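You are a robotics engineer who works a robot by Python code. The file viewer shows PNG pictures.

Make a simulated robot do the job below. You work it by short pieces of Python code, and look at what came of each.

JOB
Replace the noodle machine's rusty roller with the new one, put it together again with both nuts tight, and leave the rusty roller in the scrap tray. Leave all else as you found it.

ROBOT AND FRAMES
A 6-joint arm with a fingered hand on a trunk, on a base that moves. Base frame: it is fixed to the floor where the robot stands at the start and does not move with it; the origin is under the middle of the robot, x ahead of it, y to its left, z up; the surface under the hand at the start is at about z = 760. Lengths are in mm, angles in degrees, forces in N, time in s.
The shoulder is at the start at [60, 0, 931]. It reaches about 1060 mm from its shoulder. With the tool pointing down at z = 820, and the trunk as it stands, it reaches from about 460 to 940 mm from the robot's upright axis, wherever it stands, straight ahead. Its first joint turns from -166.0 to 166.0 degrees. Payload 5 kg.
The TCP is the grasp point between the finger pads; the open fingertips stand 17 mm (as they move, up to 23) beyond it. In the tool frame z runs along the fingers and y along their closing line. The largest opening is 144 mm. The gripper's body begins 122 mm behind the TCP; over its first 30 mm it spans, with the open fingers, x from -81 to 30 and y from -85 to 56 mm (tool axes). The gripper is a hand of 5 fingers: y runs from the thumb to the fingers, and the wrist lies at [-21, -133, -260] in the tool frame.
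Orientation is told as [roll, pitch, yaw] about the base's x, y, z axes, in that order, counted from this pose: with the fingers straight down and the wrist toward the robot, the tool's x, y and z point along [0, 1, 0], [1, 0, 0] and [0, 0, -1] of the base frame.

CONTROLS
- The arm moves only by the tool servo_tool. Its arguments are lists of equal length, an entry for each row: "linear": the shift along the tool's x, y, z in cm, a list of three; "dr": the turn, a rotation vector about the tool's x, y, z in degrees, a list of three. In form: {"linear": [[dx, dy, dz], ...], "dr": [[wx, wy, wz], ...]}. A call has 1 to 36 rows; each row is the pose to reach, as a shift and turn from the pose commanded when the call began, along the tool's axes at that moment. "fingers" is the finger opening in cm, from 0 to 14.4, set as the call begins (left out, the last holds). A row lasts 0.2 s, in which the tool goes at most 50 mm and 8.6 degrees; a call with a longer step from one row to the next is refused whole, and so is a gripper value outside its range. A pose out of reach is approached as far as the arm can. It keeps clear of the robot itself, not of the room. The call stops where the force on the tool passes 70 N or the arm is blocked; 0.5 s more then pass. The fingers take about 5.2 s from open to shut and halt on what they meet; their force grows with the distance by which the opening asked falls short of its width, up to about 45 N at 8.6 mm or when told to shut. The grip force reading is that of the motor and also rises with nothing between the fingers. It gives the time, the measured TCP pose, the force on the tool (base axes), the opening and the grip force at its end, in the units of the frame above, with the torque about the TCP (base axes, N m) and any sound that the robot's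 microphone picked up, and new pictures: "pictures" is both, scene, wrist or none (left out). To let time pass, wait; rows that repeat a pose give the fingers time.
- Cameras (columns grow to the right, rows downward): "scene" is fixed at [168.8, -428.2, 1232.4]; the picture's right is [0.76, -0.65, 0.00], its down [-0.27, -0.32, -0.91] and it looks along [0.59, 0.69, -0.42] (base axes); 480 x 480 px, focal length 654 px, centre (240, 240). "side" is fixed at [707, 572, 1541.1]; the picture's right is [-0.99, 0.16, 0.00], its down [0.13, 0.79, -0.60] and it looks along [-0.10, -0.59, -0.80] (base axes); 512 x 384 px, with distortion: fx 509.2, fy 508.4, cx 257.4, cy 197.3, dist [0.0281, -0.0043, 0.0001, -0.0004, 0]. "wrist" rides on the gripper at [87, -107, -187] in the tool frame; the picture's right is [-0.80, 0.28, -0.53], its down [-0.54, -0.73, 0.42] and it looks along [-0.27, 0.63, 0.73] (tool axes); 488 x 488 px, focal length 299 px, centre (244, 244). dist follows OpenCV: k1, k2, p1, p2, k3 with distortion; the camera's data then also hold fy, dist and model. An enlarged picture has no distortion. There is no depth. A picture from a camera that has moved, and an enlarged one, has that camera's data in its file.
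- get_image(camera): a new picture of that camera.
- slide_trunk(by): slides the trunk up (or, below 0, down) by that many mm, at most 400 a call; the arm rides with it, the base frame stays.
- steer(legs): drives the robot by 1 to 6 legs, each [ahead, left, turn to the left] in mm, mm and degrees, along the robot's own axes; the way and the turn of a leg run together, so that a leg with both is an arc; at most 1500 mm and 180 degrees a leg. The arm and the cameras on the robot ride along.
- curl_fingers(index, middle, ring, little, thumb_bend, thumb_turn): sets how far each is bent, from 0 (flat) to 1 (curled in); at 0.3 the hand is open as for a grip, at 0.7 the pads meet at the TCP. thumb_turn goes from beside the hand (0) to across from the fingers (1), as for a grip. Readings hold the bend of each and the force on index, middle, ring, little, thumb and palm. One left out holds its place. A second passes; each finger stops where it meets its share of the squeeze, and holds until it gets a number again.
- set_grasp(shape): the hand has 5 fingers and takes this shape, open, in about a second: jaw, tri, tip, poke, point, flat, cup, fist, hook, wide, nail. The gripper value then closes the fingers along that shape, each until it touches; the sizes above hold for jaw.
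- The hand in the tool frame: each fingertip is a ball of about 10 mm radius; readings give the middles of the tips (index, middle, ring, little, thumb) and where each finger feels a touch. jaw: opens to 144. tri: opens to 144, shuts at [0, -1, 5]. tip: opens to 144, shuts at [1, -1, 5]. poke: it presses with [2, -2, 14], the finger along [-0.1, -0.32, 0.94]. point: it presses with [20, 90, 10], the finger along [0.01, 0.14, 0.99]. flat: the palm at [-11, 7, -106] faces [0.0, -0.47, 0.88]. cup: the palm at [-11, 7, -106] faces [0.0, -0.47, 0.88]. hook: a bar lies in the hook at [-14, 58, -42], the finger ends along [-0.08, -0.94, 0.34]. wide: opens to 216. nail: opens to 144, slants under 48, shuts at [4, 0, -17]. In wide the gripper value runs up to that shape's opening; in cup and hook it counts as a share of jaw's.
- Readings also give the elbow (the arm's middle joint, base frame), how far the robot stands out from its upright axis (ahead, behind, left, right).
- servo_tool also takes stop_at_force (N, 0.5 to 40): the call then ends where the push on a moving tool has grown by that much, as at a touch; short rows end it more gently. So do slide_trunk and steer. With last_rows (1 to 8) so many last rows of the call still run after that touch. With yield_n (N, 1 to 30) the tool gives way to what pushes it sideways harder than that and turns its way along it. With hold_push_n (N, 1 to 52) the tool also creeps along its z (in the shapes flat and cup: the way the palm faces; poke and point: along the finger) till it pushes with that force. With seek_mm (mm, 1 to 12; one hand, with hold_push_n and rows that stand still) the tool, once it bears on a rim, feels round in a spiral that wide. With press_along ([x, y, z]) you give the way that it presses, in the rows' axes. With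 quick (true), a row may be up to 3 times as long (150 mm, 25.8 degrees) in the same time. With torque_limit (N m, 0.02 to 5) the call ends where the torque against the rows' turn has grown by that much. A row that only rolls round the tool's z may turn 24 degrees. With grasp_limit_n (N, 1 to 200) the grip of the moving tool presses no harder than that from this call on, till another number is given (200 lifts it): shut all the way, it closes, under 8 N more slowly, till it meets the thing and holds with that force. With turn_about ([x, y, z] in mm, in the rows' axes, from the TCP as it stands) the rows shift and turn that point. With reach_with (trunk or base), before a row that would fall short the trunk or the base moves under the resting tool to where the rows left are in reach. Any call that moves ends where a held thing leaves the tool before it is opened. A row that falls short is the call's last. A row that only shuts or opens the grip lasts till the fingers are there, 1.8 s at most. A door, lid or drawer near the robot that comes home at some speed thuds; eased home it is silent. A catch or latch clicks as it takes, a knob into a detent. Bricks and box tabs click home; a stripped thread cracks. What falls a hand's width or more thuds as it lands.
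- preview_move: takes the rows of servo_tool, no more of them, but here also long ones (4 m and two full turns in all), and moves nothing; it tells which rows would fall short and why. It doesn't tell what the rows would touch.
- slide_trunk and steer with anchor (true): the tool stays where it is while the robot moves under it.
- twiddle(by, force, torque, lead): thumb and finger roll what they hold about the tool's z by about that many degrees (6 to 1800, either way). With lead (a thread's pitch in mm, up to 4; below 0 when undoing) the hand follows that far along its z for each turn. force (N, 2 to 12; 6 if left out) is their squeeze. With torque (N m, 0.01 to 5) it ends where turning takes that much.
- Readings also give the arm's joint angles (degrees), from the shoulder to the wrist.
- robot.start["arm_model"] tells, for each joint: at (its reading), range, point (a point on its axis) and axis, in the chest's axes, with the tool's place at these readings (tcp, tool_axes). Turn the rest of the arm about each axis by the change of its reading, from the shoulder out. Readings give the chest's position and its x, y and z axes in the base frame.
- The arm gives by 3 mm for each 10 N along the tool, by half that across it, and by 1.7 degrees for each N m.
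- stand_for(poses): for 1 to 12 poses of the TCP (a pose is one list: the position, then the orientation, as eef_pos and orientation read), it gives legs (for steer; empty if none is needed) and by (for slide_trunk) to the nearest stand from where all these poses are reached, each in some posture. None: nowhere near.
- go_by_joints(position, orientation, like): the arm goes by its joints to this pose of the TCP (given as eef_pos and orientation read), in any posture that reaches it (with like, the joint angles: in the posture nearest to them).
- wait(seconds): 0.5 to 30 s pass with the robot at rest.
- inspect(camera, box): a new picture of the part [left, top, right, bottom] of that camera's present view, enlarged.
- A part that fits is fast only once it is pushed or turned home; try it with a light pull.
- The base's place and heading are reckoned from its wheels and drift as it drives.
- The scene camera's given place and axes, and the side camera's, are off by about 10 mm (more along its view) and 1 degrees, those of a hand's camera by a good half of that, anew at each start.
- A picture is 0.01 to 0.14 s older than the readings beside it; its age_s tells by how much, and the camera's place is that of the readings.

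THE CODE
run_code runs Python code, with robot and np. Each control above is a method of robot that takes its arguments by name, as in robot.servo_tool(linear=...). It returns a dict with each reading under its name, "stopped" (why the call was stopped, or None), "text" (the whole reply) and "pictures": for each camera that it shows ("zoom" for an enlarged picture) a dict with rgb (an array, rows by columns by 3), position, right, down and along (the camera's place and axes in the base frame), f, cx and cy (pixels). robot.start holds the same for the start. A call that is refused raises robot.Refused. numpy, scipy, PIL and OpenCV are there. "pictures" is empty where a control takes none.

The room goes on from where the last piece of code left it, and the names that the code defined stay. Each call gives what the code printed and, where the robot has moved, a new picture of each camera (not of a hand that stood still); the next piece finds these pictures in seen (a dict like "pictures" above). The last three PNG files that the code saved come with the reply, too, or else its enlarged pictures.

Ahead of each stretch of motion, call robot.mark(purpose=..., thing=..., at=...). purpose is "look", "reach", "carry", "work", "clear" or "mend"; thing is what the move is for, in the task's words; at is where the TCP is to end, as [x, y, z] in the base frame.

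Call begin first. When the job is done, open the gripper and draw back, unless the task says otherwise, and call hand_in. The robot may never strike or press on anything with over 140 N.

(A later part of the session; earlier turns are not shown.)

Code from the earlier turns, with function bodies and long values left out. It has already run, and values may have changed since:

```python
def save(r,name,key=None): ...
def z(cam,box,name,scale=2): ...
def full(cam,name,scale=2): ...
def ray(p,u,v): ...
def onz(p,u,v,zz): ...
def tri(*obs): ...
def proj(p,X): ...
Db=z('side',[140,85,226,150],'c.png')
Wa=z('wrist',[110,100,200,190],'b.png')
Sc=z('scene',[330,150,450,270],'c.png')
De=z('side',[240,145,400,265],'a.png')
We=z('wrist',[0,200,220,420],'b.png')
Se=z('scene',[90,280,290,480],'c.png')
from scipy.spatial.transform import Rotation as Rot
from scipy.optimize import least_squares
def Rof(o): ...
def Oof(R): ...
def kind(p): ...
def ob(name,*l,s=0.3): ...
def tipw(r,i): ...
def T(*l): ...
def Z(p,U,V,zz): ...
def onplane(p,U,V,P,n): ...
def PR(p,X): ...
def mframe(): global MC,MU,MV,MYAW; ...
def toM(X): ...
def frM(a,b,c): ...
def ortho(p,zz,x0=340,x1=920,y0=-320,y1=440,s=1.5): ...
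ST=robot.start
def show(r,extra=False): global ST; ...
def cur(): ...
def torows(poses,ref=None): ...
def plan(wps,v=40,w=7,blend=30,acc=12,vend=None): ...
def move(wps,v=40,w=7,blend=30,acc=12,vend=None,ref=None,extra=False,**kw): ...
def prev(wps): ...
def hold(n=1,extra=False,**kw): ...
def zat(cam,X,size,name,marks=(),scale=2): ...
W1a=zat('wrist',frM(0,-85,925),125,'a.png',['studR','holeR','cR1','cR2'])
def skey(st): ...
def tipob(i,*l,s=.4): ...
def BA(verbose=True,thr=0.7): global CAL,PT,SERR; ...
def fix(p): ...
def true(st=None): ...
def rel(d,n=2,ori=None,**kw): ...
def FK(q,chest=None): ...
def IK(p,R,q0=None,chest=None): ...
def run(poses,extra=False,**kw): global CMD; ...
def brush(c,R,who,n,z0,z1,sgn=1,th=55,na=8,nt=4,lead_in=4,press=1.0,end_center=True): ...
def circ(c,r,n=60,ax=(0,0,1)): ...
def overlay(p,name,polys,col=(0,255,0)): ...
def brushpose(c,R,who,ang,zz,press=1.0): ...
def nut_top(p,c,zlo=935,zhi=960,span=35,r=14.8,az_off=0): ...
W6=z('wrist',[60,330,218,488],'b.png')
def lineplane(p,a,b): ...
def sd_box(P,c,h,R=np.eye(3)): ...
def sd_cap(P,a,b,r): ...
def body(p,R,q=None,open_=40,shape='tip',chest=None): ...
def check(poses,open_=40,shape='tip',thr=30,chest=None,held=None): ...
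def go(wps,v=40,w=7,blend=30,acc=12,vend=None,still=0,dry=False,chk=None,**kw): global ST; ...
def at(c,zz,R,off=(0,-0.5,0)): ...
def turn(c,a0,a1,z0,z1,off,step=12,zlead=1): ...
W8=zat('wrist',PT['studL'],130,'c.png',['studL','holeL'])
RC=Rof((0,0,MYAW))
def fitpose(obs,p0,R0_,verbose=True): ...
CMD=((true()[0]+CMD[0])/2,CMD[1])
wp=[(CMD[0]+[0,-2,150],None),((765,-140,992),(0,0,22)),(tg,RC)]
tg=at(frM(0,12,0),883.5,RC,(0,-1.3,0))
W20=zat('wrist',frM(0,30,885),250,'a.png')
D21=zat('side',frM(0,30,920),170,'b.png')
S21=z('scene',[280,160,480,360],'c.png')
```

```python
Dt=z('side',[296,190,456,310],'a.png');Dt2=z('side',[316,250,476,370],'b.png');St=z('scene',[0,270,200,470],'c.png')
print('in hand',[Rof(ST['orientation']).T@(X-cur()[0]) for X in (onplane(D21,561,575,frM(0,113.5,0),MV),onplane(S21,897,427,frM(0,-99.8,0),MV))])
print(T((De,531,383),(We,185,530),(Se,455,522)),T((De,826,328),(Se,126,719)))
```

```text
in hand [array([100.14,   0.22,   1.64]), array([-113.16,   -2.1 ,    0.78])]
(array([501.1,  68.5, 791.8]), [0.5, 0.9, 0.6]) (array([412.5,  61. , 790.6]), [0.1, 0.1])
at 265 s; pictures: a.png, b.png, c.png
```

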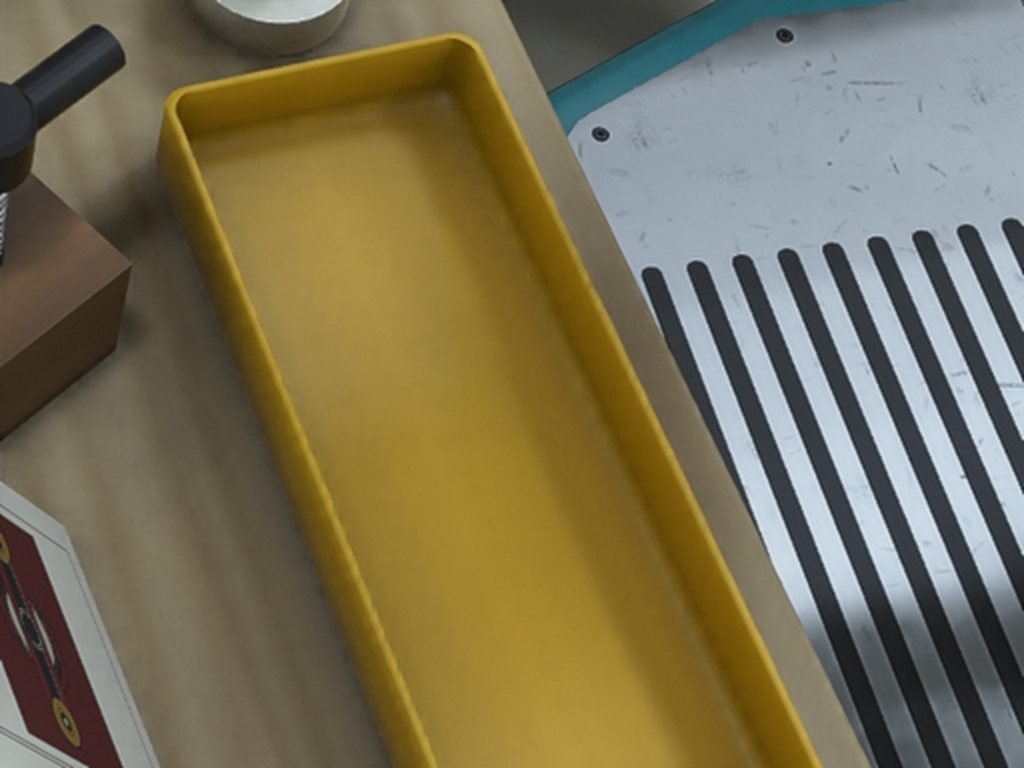

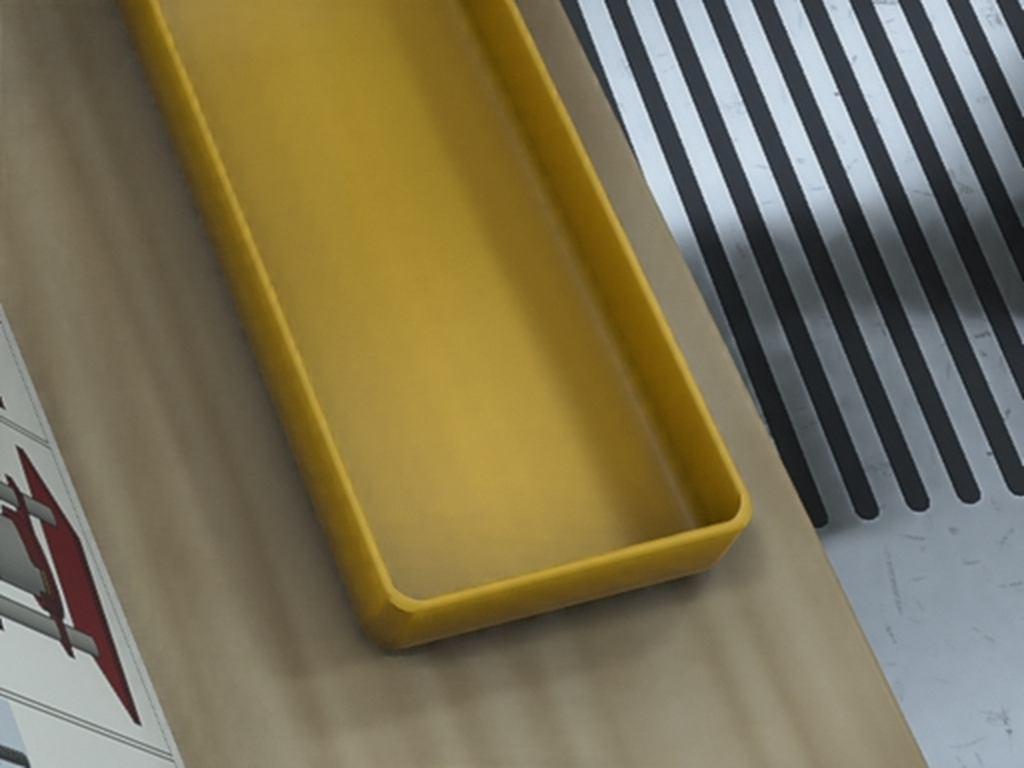

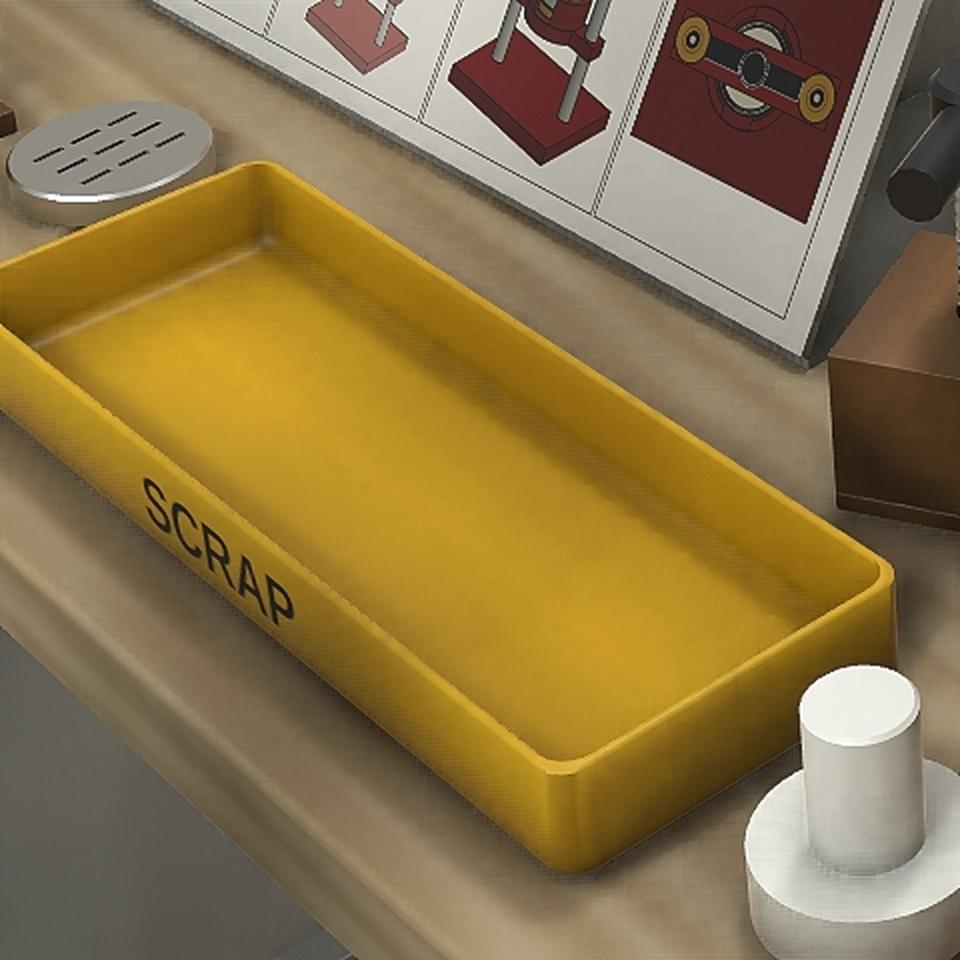

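```python
for n,p,uv in [('far rim',Dt,(247,300)),('far rim',Dt2,(277,300)),('near rim',Dt,(597,300)),('near rim',Dt2,(649,300)),('right end',Dt,(320,63)),('left end',Dt2,(580,565))]: print(n,toM(Z(p,*uv,791)))
print(toM(T((Dt2,402,603),(St,260,164))[0]))
HELDROLL=[((-85,-1,2),(60,-1,2),24),((-110,-1,2),(98,-1,2),7),((88,-1,2),(94,-1,2),27)]
tg=frM(-263,222,800);print(tg)
wp=[((722,12,985),RC),((630,75,985),RC),((540,150,965),RC),(tg*[1,1,0]+[0,0,900],RC),(tg+[0,0,25],RC)]
P=go(wp,dry=True,blend=40,v=30,acc=7,vend=5,chk=dict(open_=40,held=HELDROLL,thr=45))
prev([(p,Oof(R)) for p,R in P]+[(tg-[0,0,12],Oof(RC))]);
```

```text
far rim [-214.53  158.3   791.  ]
far rim [-215.62  273.39  791.  ]
near rim [-306.34  180.71  791.  ]
near rim [-305.79  295.58  791.  ]
right end [-260.72   88.59  791.  ]
left end [-261.04  354.53  791.  ]
[-217.04  352.67  789.8 ]
[442.88 195.48 800.  ]
20 rows ikerr 0.0 minJ3 88 q [-33. -17. 140. -46.  32.  49.] {'cheekR': (2, 'held', 0), 'cheekL': (-1, 'held', 0), 'studR': (7, 'held', 0), 'studL': (4, 'held', 0), 'sign': (27, 'held', 5), 'tee': (42, 'held', 12)}
every row is in reach
fingertips at the last pose, as now bent (base frame): [[472.0, 210.0, 783.0], [474.0, 186.0, 784.0], [441.0, 160.0, 882.0], [441.0, 143.0, 889.0], [414.0, 193.0, 785.0]]
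at 265 s; pictures: scene, wrist, side
```

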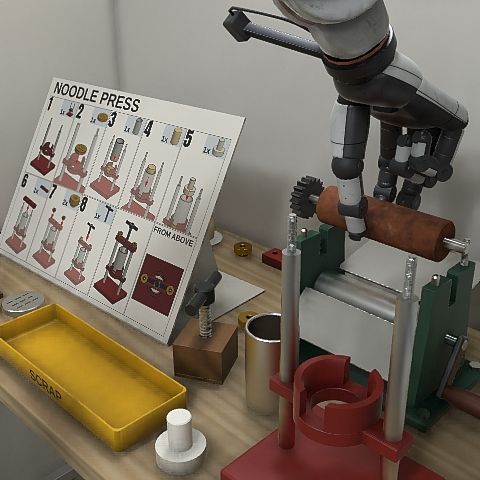

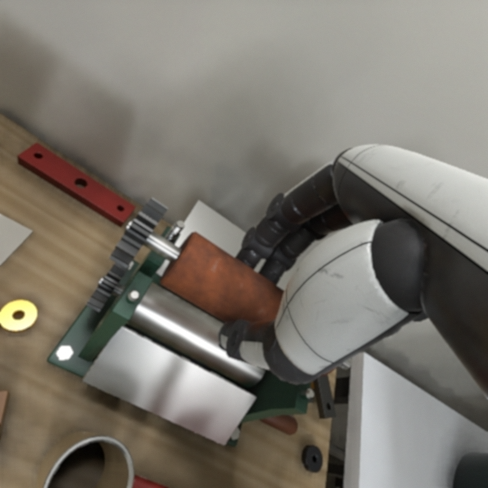

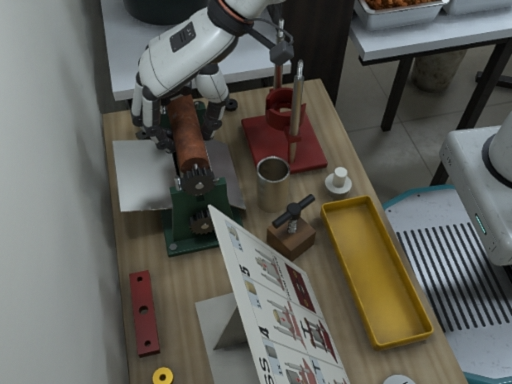

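```python
tg=frM(-261.5,228,0)
wp=[((723,12,992),RC),((630,68,992),RC),((540,150,965),RC),(tg+[0,0,900],RC),(tg+[0,0,815],RC)]
go(wp,dry=True,blend=[30,40,40,40],v=30,acc=7,vend=5,chk=dict(open_=40,held=HELDROLL,thr=45))
go(wp,blend=[30,40,40,40],v=30,acc=7,vend=5,extra=True)
W22=zat('wrist',cur()[0]+[0,20,-15],270,'a.png');D22=zat('side',cur()[0]-[0,0,15],130,'b.png');S22=zat('scene',cur()[0],160,'c.png')
```

```text
21 rows ikerr 0.0 minJ3 86 q [-34. -15. 141. -48.  31.  53.] {'cheekR': (2, 'held', 0), 'cheekL': (-1, 'held', 0), 'studR': (6, 'held', 0), 'studL': (4, 'held', 0), 'sign': (34, 'held', 5), 'tee': (42, 'held', 13)}
t 269.7 stop None pos [443.6, 201.4, 816.7] ori [0.1, 0.2, 4.9] F [0.1, 0.4, -8.2] M [0.03, 0.0, 0.01] w 34.1 g 39.8 ff [20.2, 18.1, 0.0, 0.0, 38.1, 0.1]
   touch : [[11.9, 21.0, 4.5], [-12.2, 20.5, 3.6], None, None, [-0.3, -22.6, 2.8]]
   joints allow a turn about the tool's z of : [200.0, 0.0]
  tips [[11.7, 28.6, 6.0], [-11.4, 27.7, 5.2], [-35.3, -6.6, -93.5], [-52.2, -8.3, -100.3], [-0.3, -31.4, 4.6]] J [-33.8, -15.1, 0.0, 140.4, -47.7, 31.2, 52.4] chest [1.5, 0.5, 929.0] [-0.2, -2.6, 0.1]
   meas-cmd [-0.2 -0.2  1.7]
at 270 s; pictures: scene, wrist, side, a.png, b.png, c.png
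```

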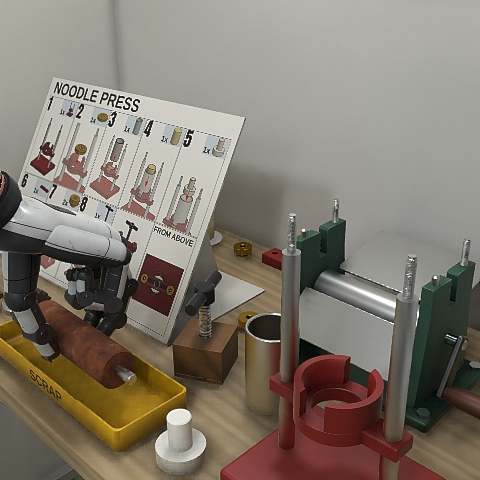

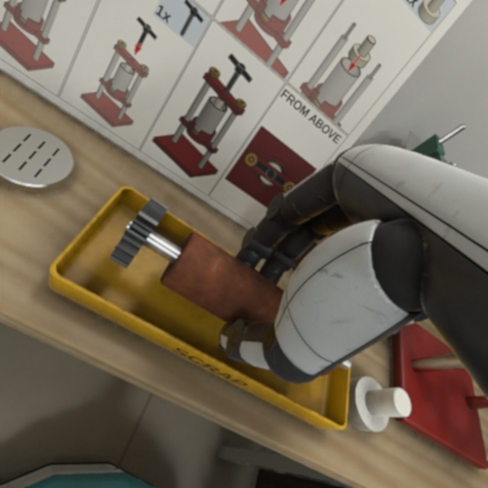

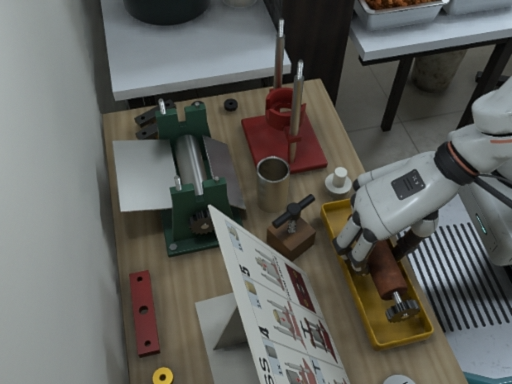

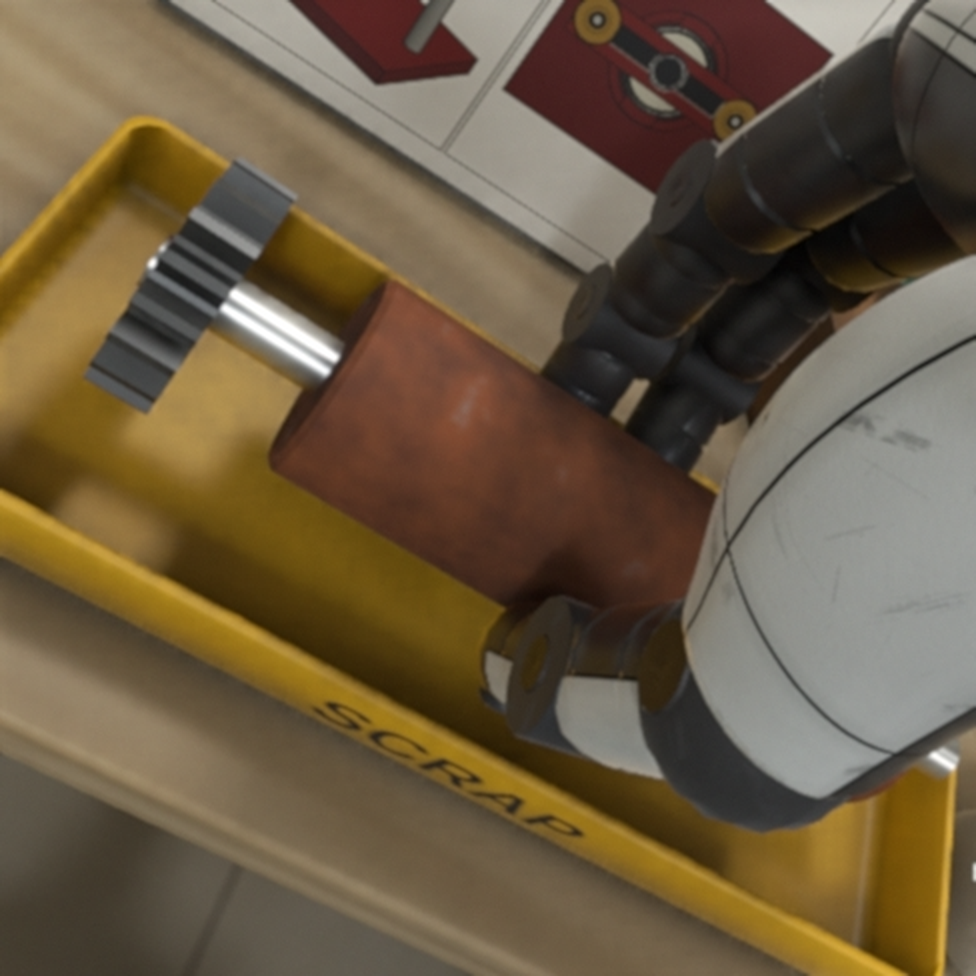

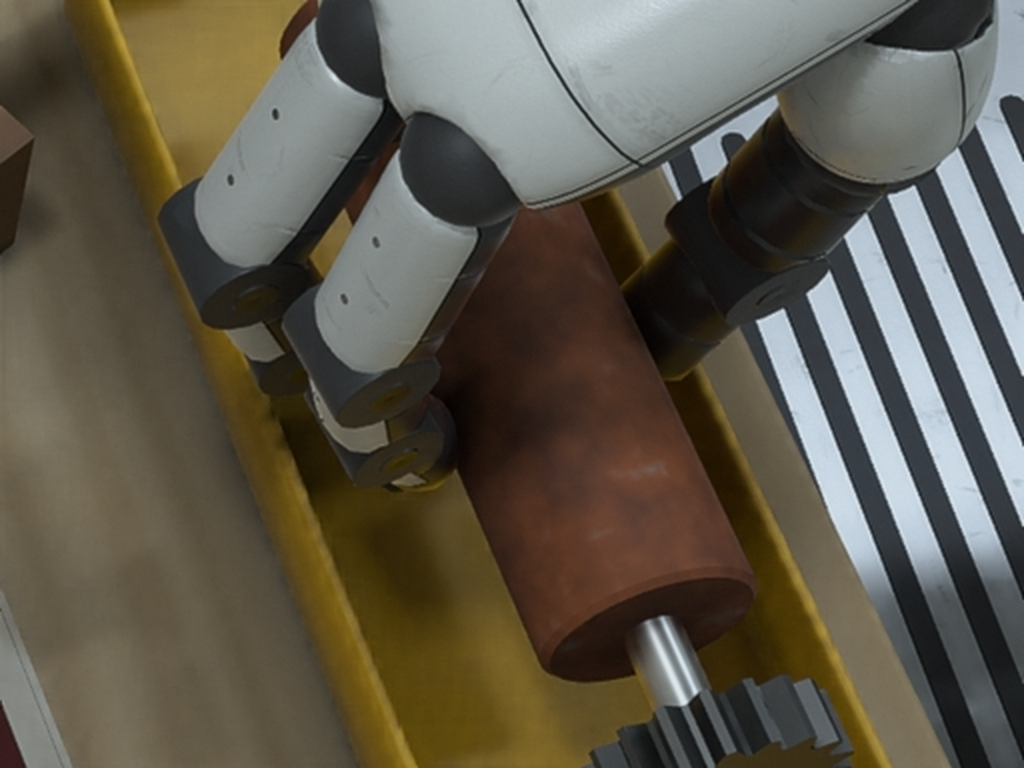

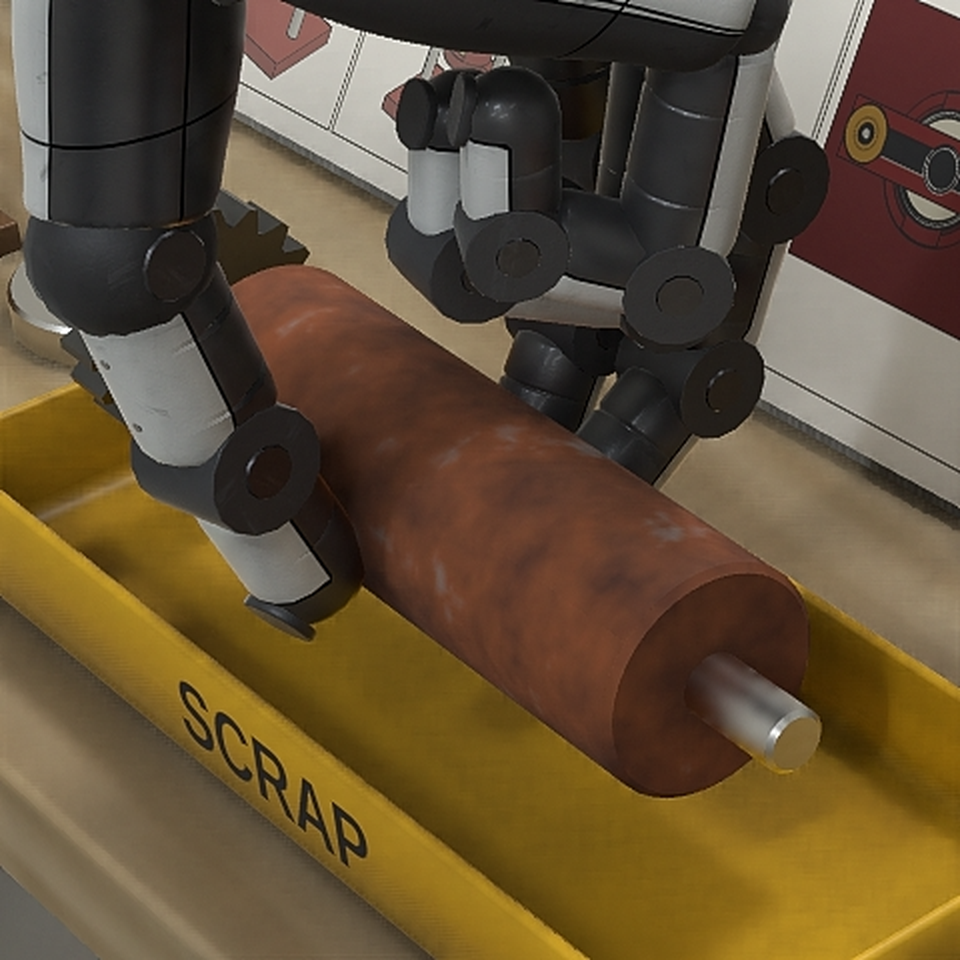

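```python
r=go([(tg+[0,0,784],RC)],v=3,acc=2,vend=1,stop_at_force=5,extra=True)
print(toM(cur()[0]))
D22=zat('side',cur()[0]-[0,0,5],130,'b.png');S22=zat('scene',cur()[0],160,'c.png')
```

```text
t 272.2 stop stopped in row 10: the force on the tool changed by as much as was asked; the commanded pose now lies on the row's line, as far along as the tool got pos [443.2, 202.7, 795.0] ori [0.0, -0.2, 4.9] F [-0.2, 0.1, -7.2] M [-0.01, -0.03, -0.04] w 33.4 g 39.9 ff [19.9, 19.5, 0.0, 0.0, 38.3, 0.0]
   touch : [[12.5, 21.1, 4.3], [-11.7, 22.4, 5.4], None, None, [0.1, -23.0, 3.6]]
   joints allow a turn about the tool's z of : [190.0, 0.0]
   stopped in row 10 : the force on the tool changed by as much as was asked; the commanded pose now lies on the row's line, as far along as the tool got
  tips [[11.7, 28.6, 6.0], [-11.4, 27.7, 5.2], [-36.1, -6.6, -93.0], [-52.2, -8.3, -100.3], [-0.3, -31.4, 4.6]] J [-33.8, -12.8, 0.0, 141.9, -53.0, 27.9, 60.1] chest [1.0, 0.4, 930.5] [-0.2, -2.6, 0.1]
[-262.04  229.17  795.  ]
at 272 s; pictures: scene, wrist, side, b.png, c.png
```

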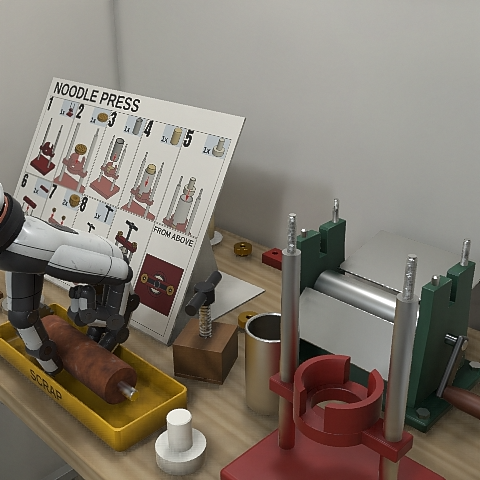

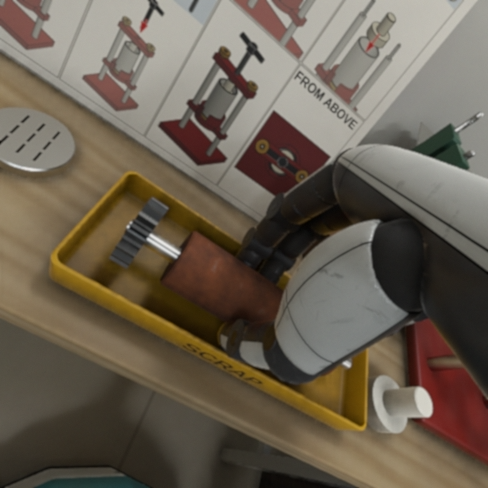

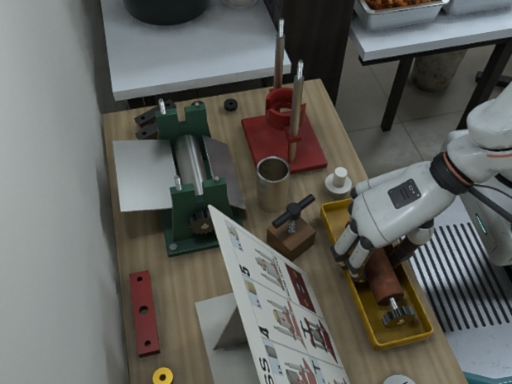

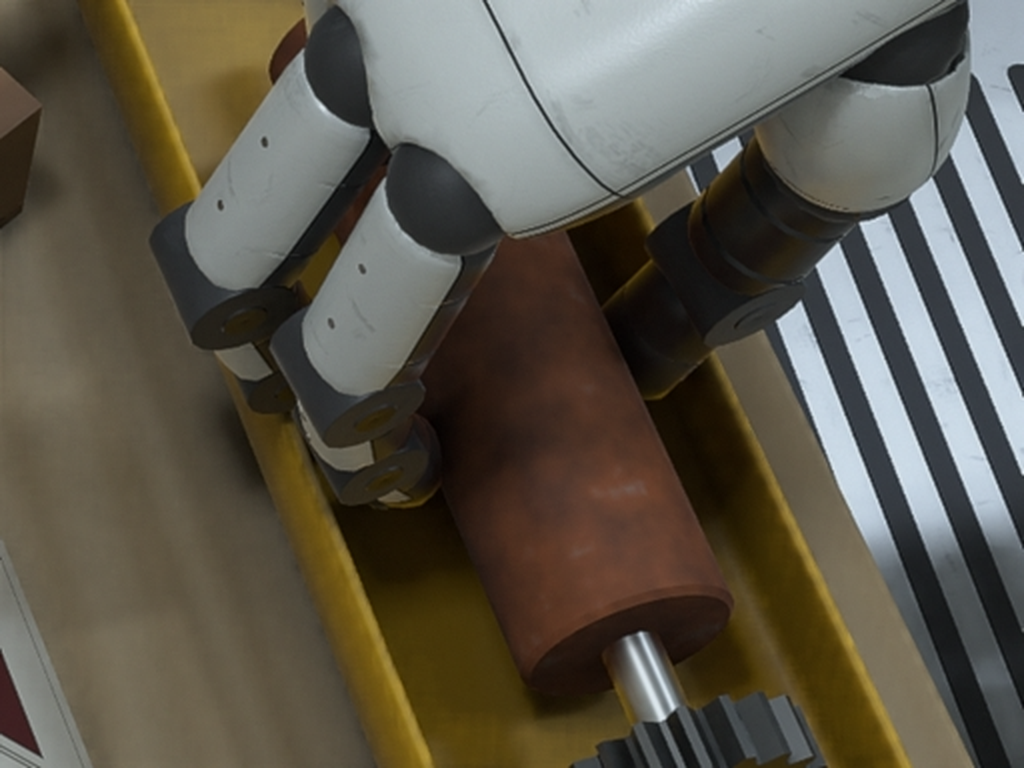

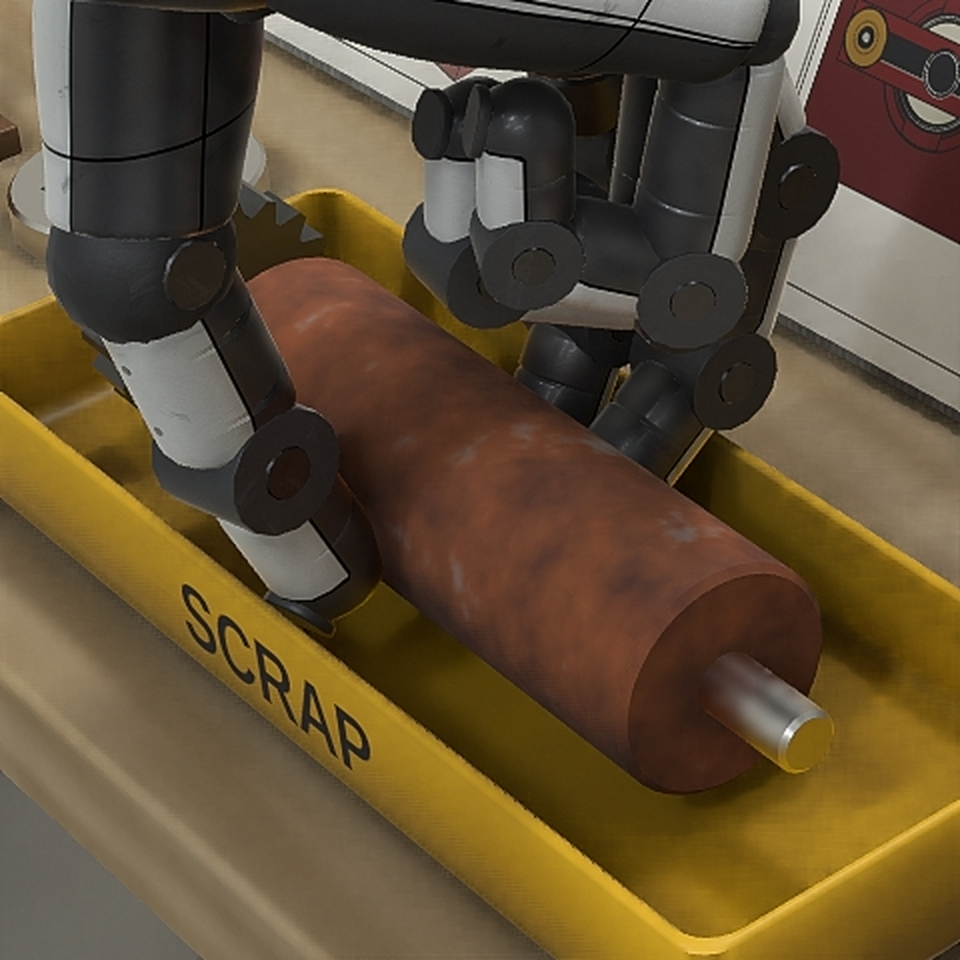

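```python
robot.mark(purpose='clear',thing='rusty roller',at=(tg+[0,0,860]).tolist())
p=CMD[0]-MU*0.5
r=run([(p+[0,0,.5],RC),(p+[0,0,1.2],RC),(p+[0,0,2],RC),(p+[0,0,2.5],RC)],fingers=4.7,extra=True)
D22=zat('side',cur()[0]-[0,0,5],130,'b.png');S22=zat('scene',cur()[0],160,'c.png')
```

```text
t 273.5 stop None pos [443.6, 203.2, 798.7] ori [0.3, 0.2, 4.8] F [1.1, 1.2, 2.7] M [0.02, -0.03, -0.05] w 48.5 g 0.0 ff [0.0, 2.0, 0.0, 0.0, 2.8, 0.1]
   touch : [None, [-12.3, 44.6, 9.2], None, None, [5.6, -44.7, 8.8]]
   joints allow a turn about the tool's z of : [190.0, 0.0]
  tips [[11.6, 33.4, 6.5], [-12.6, 33.7, 4.7], [-35.0, -9.9, -84.5], [-51.4, -9.8, -95.0], [0.1, -34.5, 3.8]] J [-33.5, -13.0, 0.0, 141.5, -51.0, 28.1, 58.0] chest [0.8, 0.3, 930.7] [-0.2, -2.5, 0.1]
   meas-cmd [0.9 0.5 1.2]
at 274 s; pictures: scene, wrist, side, b.png, c.png
```

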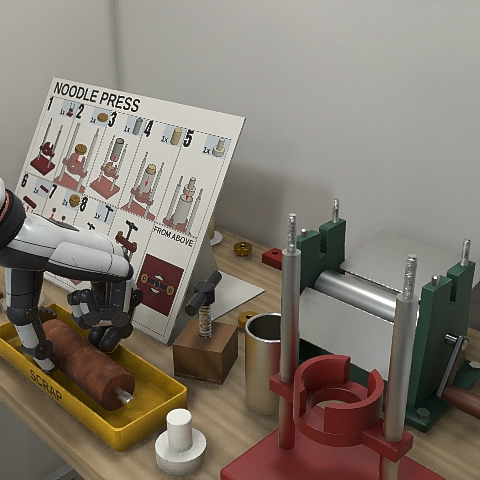

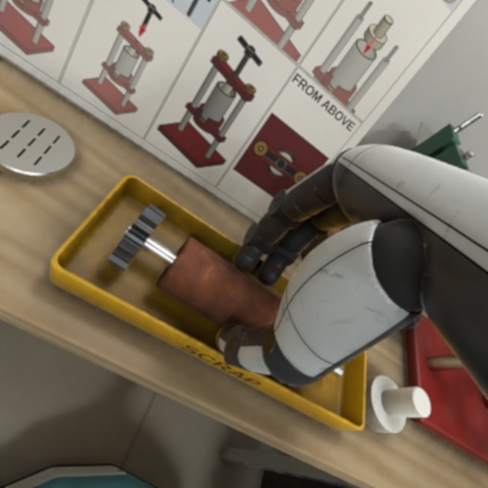

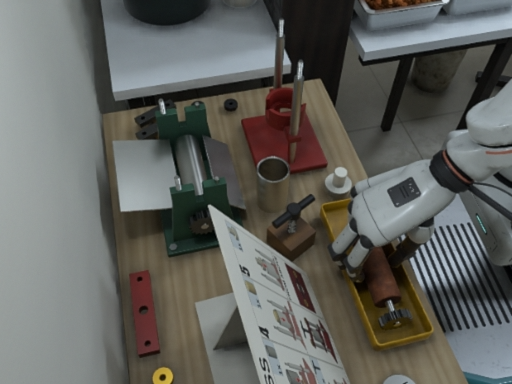

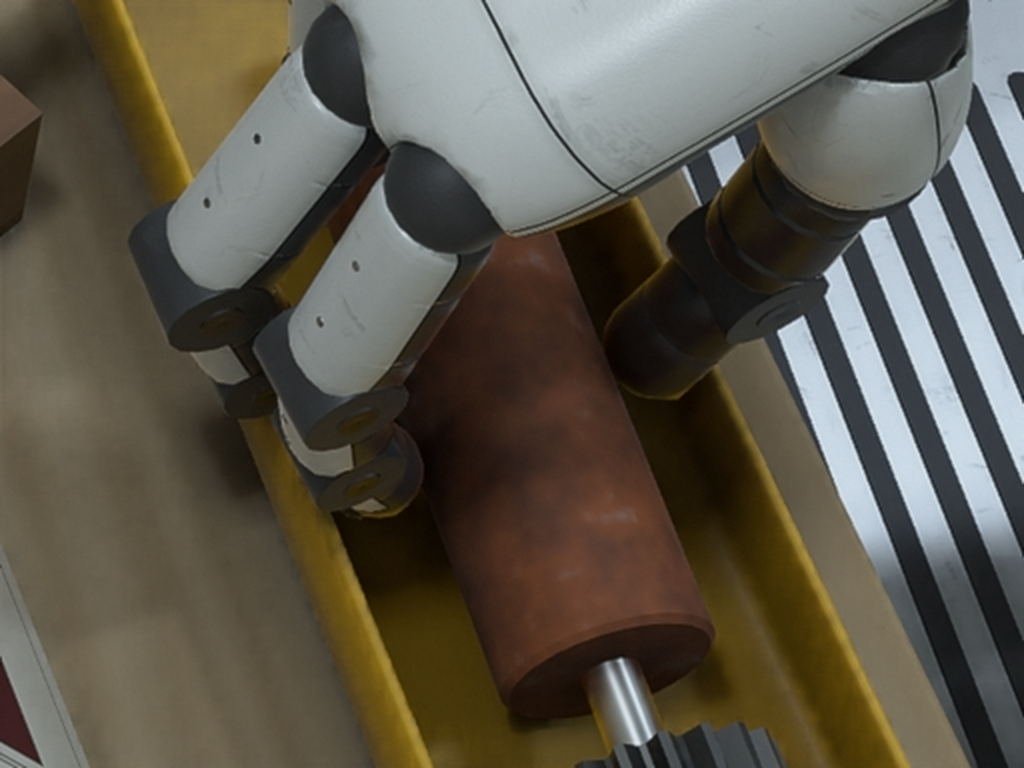

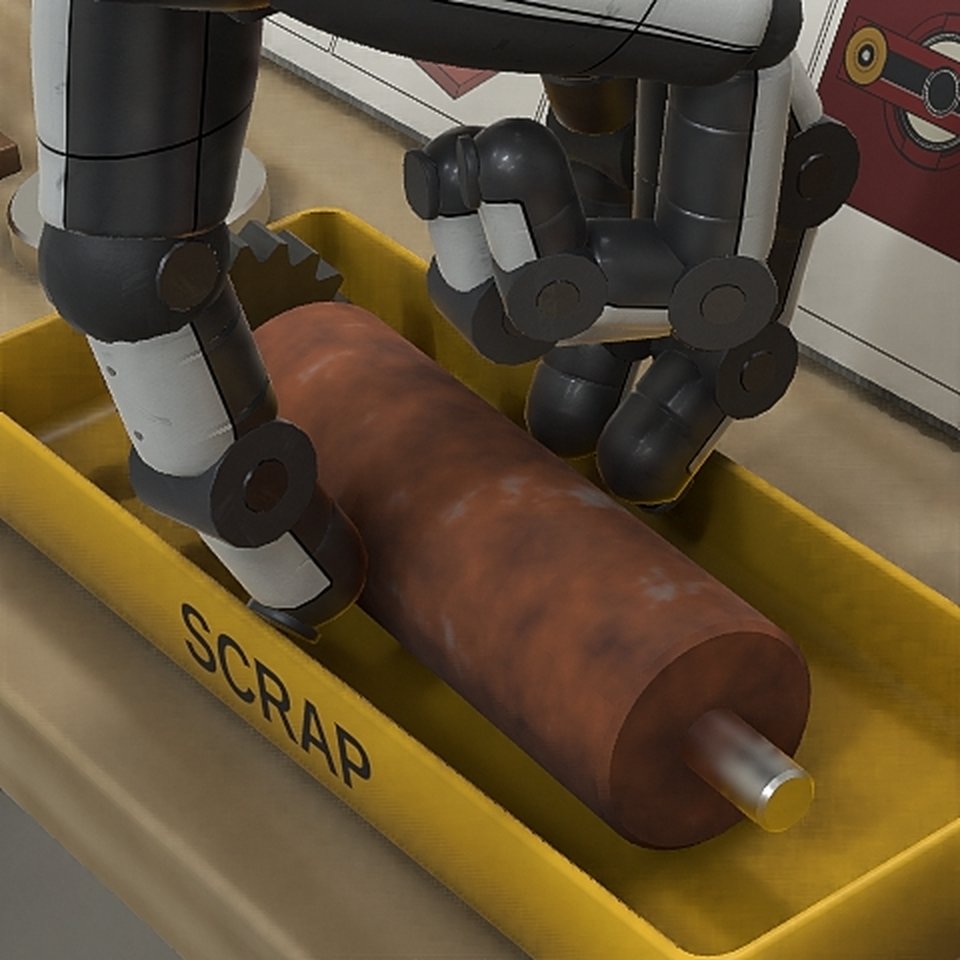

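```python
robot.mark(purpose='reach',thing='new roller',at=[405,520,940])
wp=[(CMD[0]+[0,0,70],RC),((432,300,945),RC),((408,500,945),(0,0,8))]
P=go(wp,dry=True,blend=[35,60],v=36,acc=7,vend=8,chk=dict(open_=50))
prev([(p,Oof(R)) for p,R in P])
go(wp,blend=[35,60],v=36,acc=7,vend=8,extra=True)
W23=full('wrist','a.png');W23['st']={k:ST[k] for k in ('eef_pos','orientation','fingertips')}
```

```text
16 rows ikerr 0.0 minJ3 94 q [-65.  11.  94. -55.  69.  53.] {}
every row is in reach
fingertips at the last pose, as now bent (base frame): [[440.0, 516.0, 938.0], [443.0, 492.0, 939.0], [403.0, 464.0, 1028.0], [405.0, 447.0, 1036.0], [374.0, 495.0, 939.0]]
t 277.2 stop None pos [409.2, 500.5, 945.6] ori [-0.2, 0.4, 8.0] F [0.6, -0.1, -0.3] M [0.01, 0.0, -0.01] w 47.3 g 0.0 ff [0.1, 0.0, 0.1, 0.0, 0.0, 0.1]
   joints allow a turn about the tool's z of : [80.0, -160.0]
  tips [[11.6, 33.4, 6.5], [-12.5, 33.8, 5.1], [-35.0, -9.9, -77.4], [-51.9, -12.0, -86.9], [-0.5, -35.3, 4.6]] J [-64.3, 10.5, 0.0, 93.9, -54.7, 69.0, 51.7] chest [0.2, 2.3, 930.3] [-0.2, -2.6, 0.1]
   meas-cmd [1.2 0.5 0.6]
at 277 s; pictures: scene, wrist, side, a.png
```

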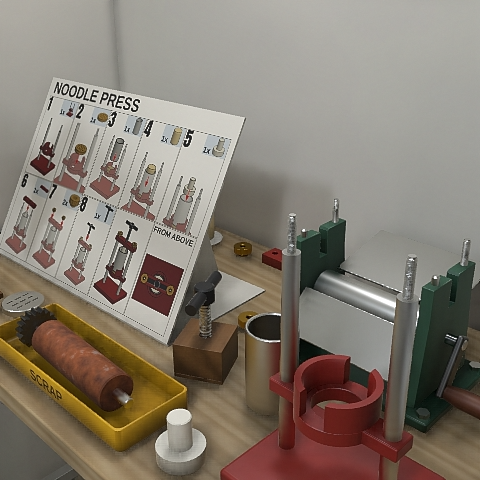

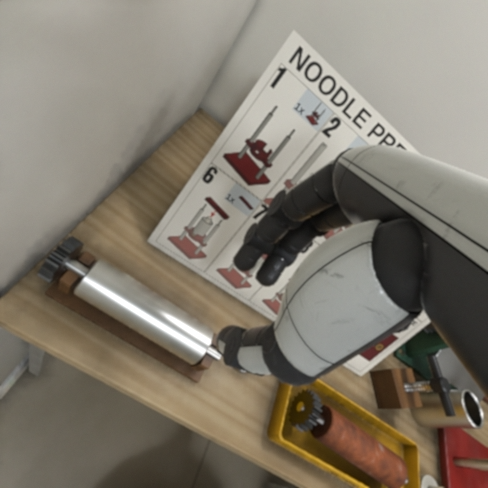

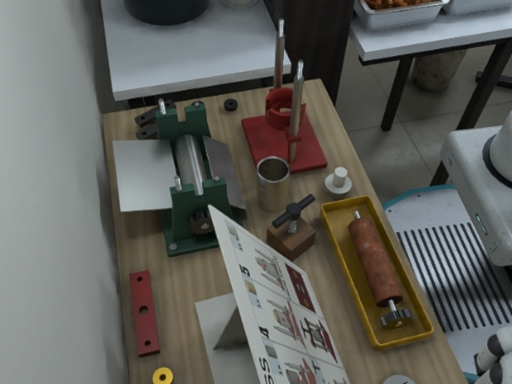

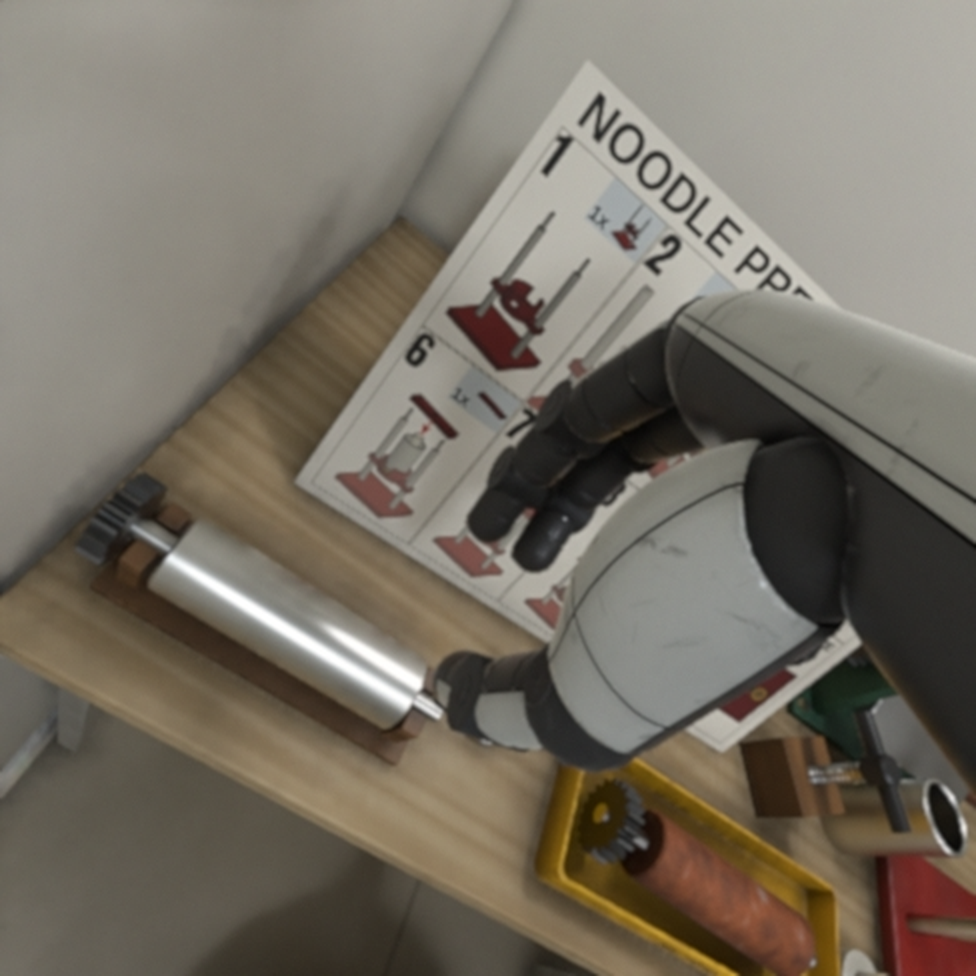

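```python
def zb(cam,box,name):
    p=z(cam,box,name);p['st']={k:ST[k] for k in ('eef_pos','orientation','fingertips')};return p
W24=zb('wrist',[28,200,238,410],'a.png');W25=zb('wrist',[30,225,120,315],'b.png');W26=zb('wrist',[160,300,250,390],'c.png')
print('side wall',Z(W23,0,598,760),Z(W23,400,213,760))
```

```text
side wall [345.3  664.55 760.  ] [813.28 707.79 760.  ]
at 277 s; pictures: a.png, b.png, c.png
```

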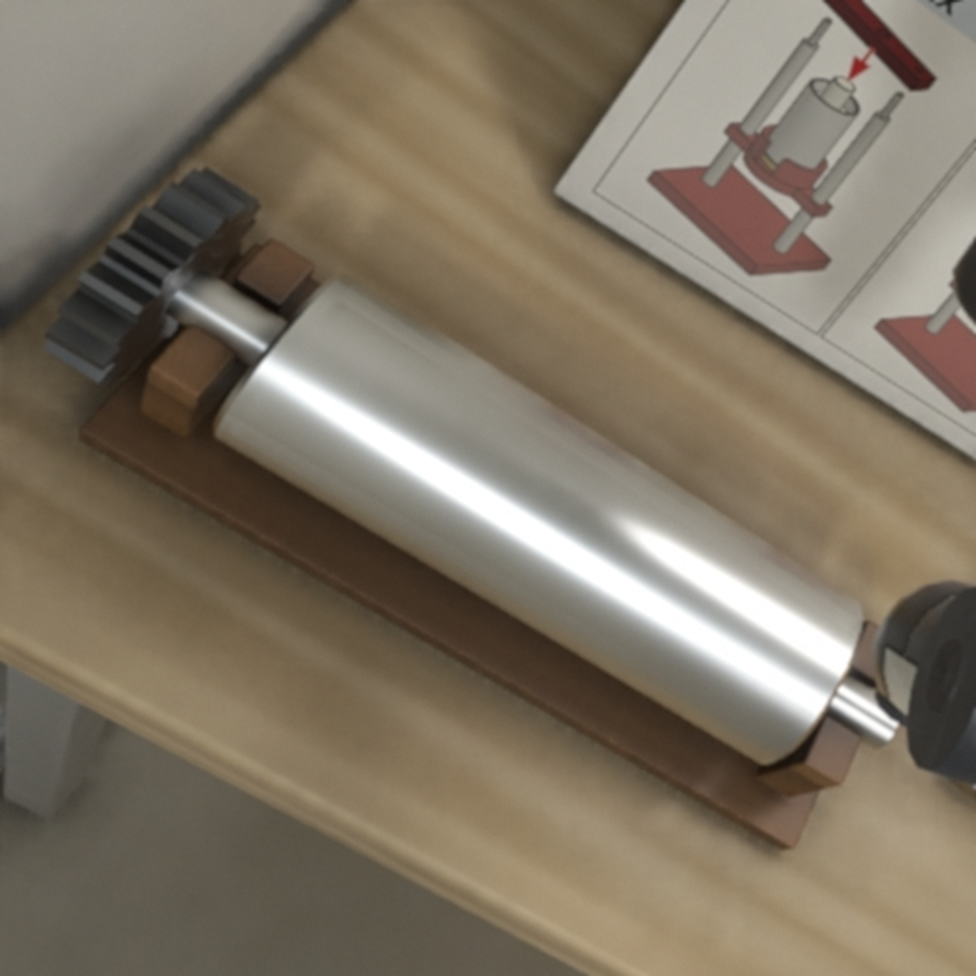

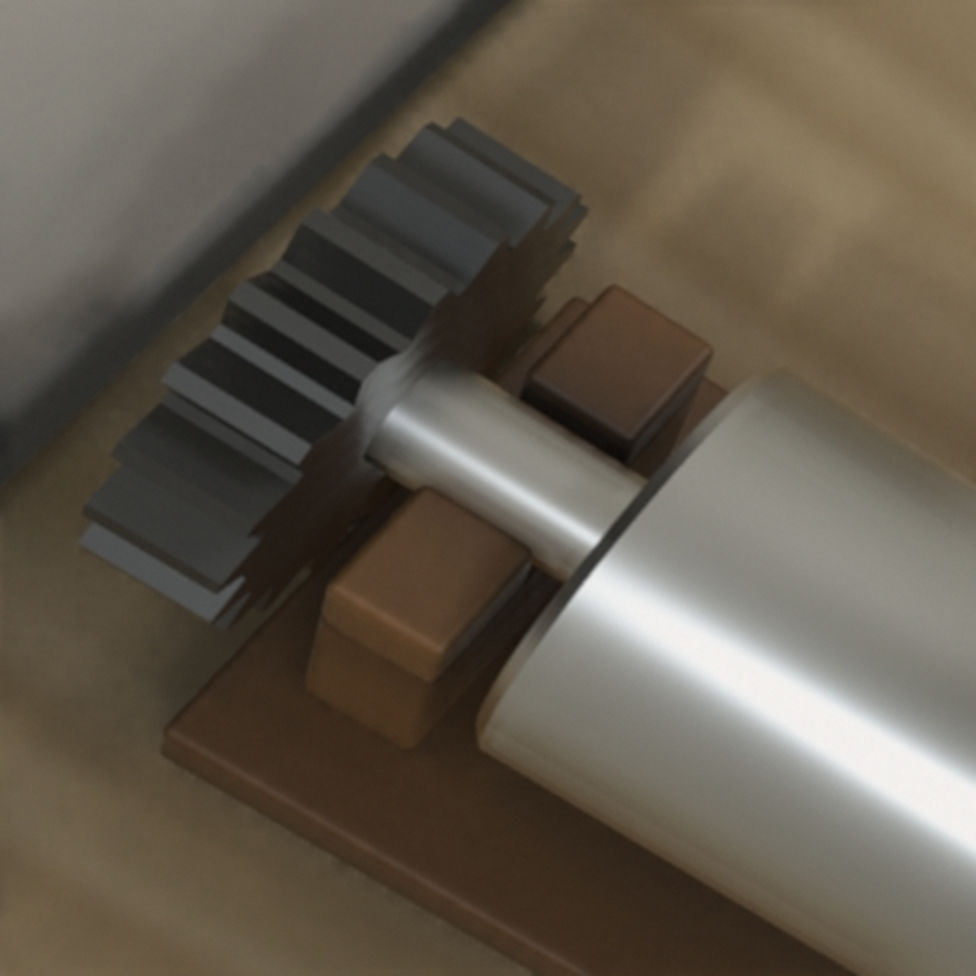

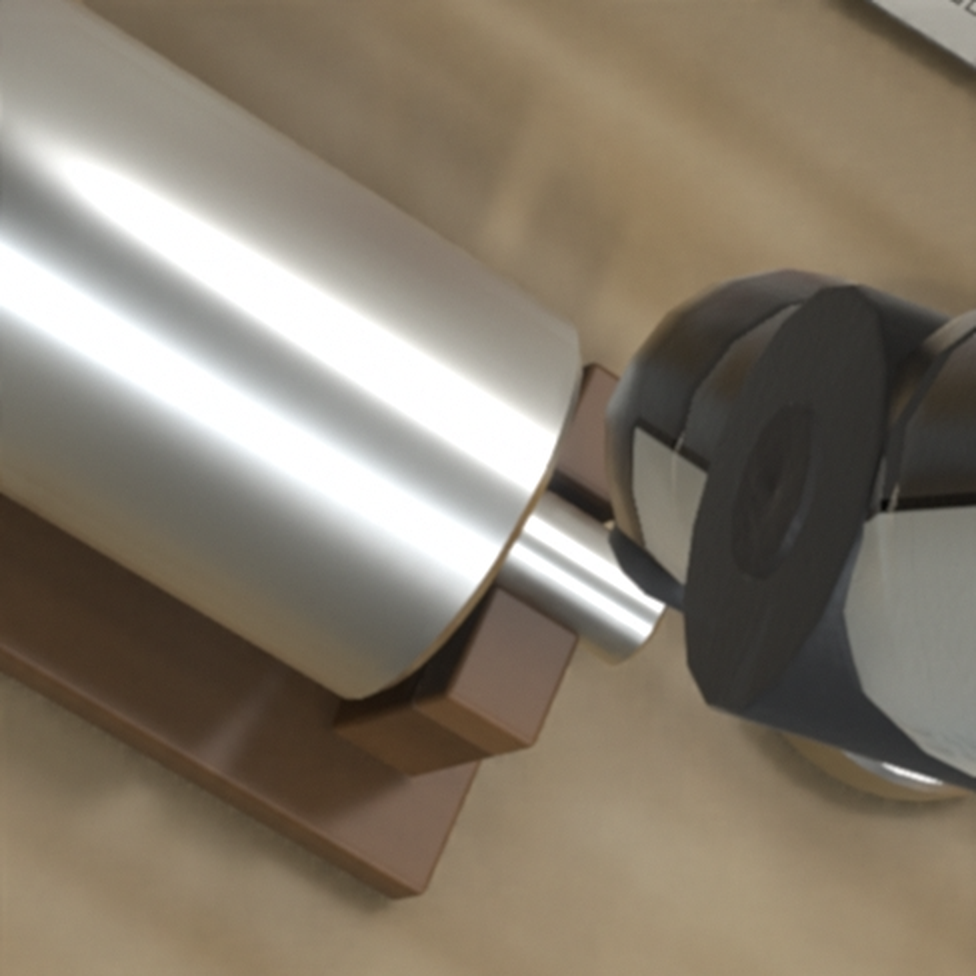

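```python
def d_side(p,U,V,c,a):
    o,d=ray(fix(p),U/2,V/2);n=np.cross(d,a);return abs((o-c)@n)/np.linalg.norm(n)
def v_hit(p,U,V,c,a,r):
    o,d=ray(fix(p),U/2,V/2);w=o-c;dp=d-a*(d@a);wp_=w-a*(w@a);A=dp@dp;B=dp@wp_;C=wp_@wp_-r*r
    t=(-B-np.sqrt(max(B*B-A*C,0)))/A;return (w+t*d)@a
c=frM(0,0,881.6)
print([round(d_side(W20,*uv,c,MV),1) for uv in ((500,370),(650,472),(300,522),(430,603))],[round(d_side(Db,*uv,c,MV),1) for uv in ((385,600),(697,600))],[round(d_side(Wa,*uv,c,MV),1) for uv in ((800,642),(560,910))])
print('rim v',v_hit(W20,292,381,c,MV,22.5),v_hit(W6,620,160,c,MV,22.5),v_hit(W1a,290,530,c,MV,22.5),v_hit(Wa,505,655,c,MV,22.5))
def fitroll(sides,rims,c0,a0,level=False):
    def un(x):
        a=Rot.from_euler('xz',x[3:],degrees=True).apply([0,1,0]);return x[:3],a
    def f(x):
        c,a=un(x);return [d_side(p,U,V,c,a)-r for p,U,V,r in sides]+[v_hit(p,U,V,c,a,r)-v for p,U,V,r,v in rims]+([x[3]*10] if level else [])
    s=least_squares(f,np.concatenate([c0,[0,a0]]));print('c',s.x[:3],'roll,yaw',s.x[3:],'res',s.fun);return un(s.x)
NEWSIDES=[(W25,900,438,22.5),(W25,700,893,22.5),(W26,300,152,22.5),(W26,500,277,22.5),(W26,100,555,22.5),(W26,280,660,22.5),(W25,580,437,6),(W26,595,650,6),(W26,580,510,6)]
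NEWRIMS=[(W25,600,540,21.8,74.7),(W26,505,560,21.8,-74.7),(W26,650,640,5.5,-99.7)]
nc,na=fitroll(NEWSIDES,NEWRIMS,np.array([400,510,800.]),5,True)
```

```text
[np.float64(22.1), np.float64(21.6), np.float64(21.9), np.float64(22.7)] [np.float64(22.2), np.float64(22.4)] [np.float64(22.5), np.float64(22.2)]
rim v 74.99698967613081 -74.64970605353668 -74.26825005506667 73.73915407394249
c [408.93 542.56 796.63] roll,yaw [0.   5.18] res [ 0.12  0.5  -0.61 -0.35  0.04 -0.13  0.57 -0.61  0.05  0.08 -0.29  0.21
  0.02]
at 277 s; pictures: none, as the robot has not moved
```

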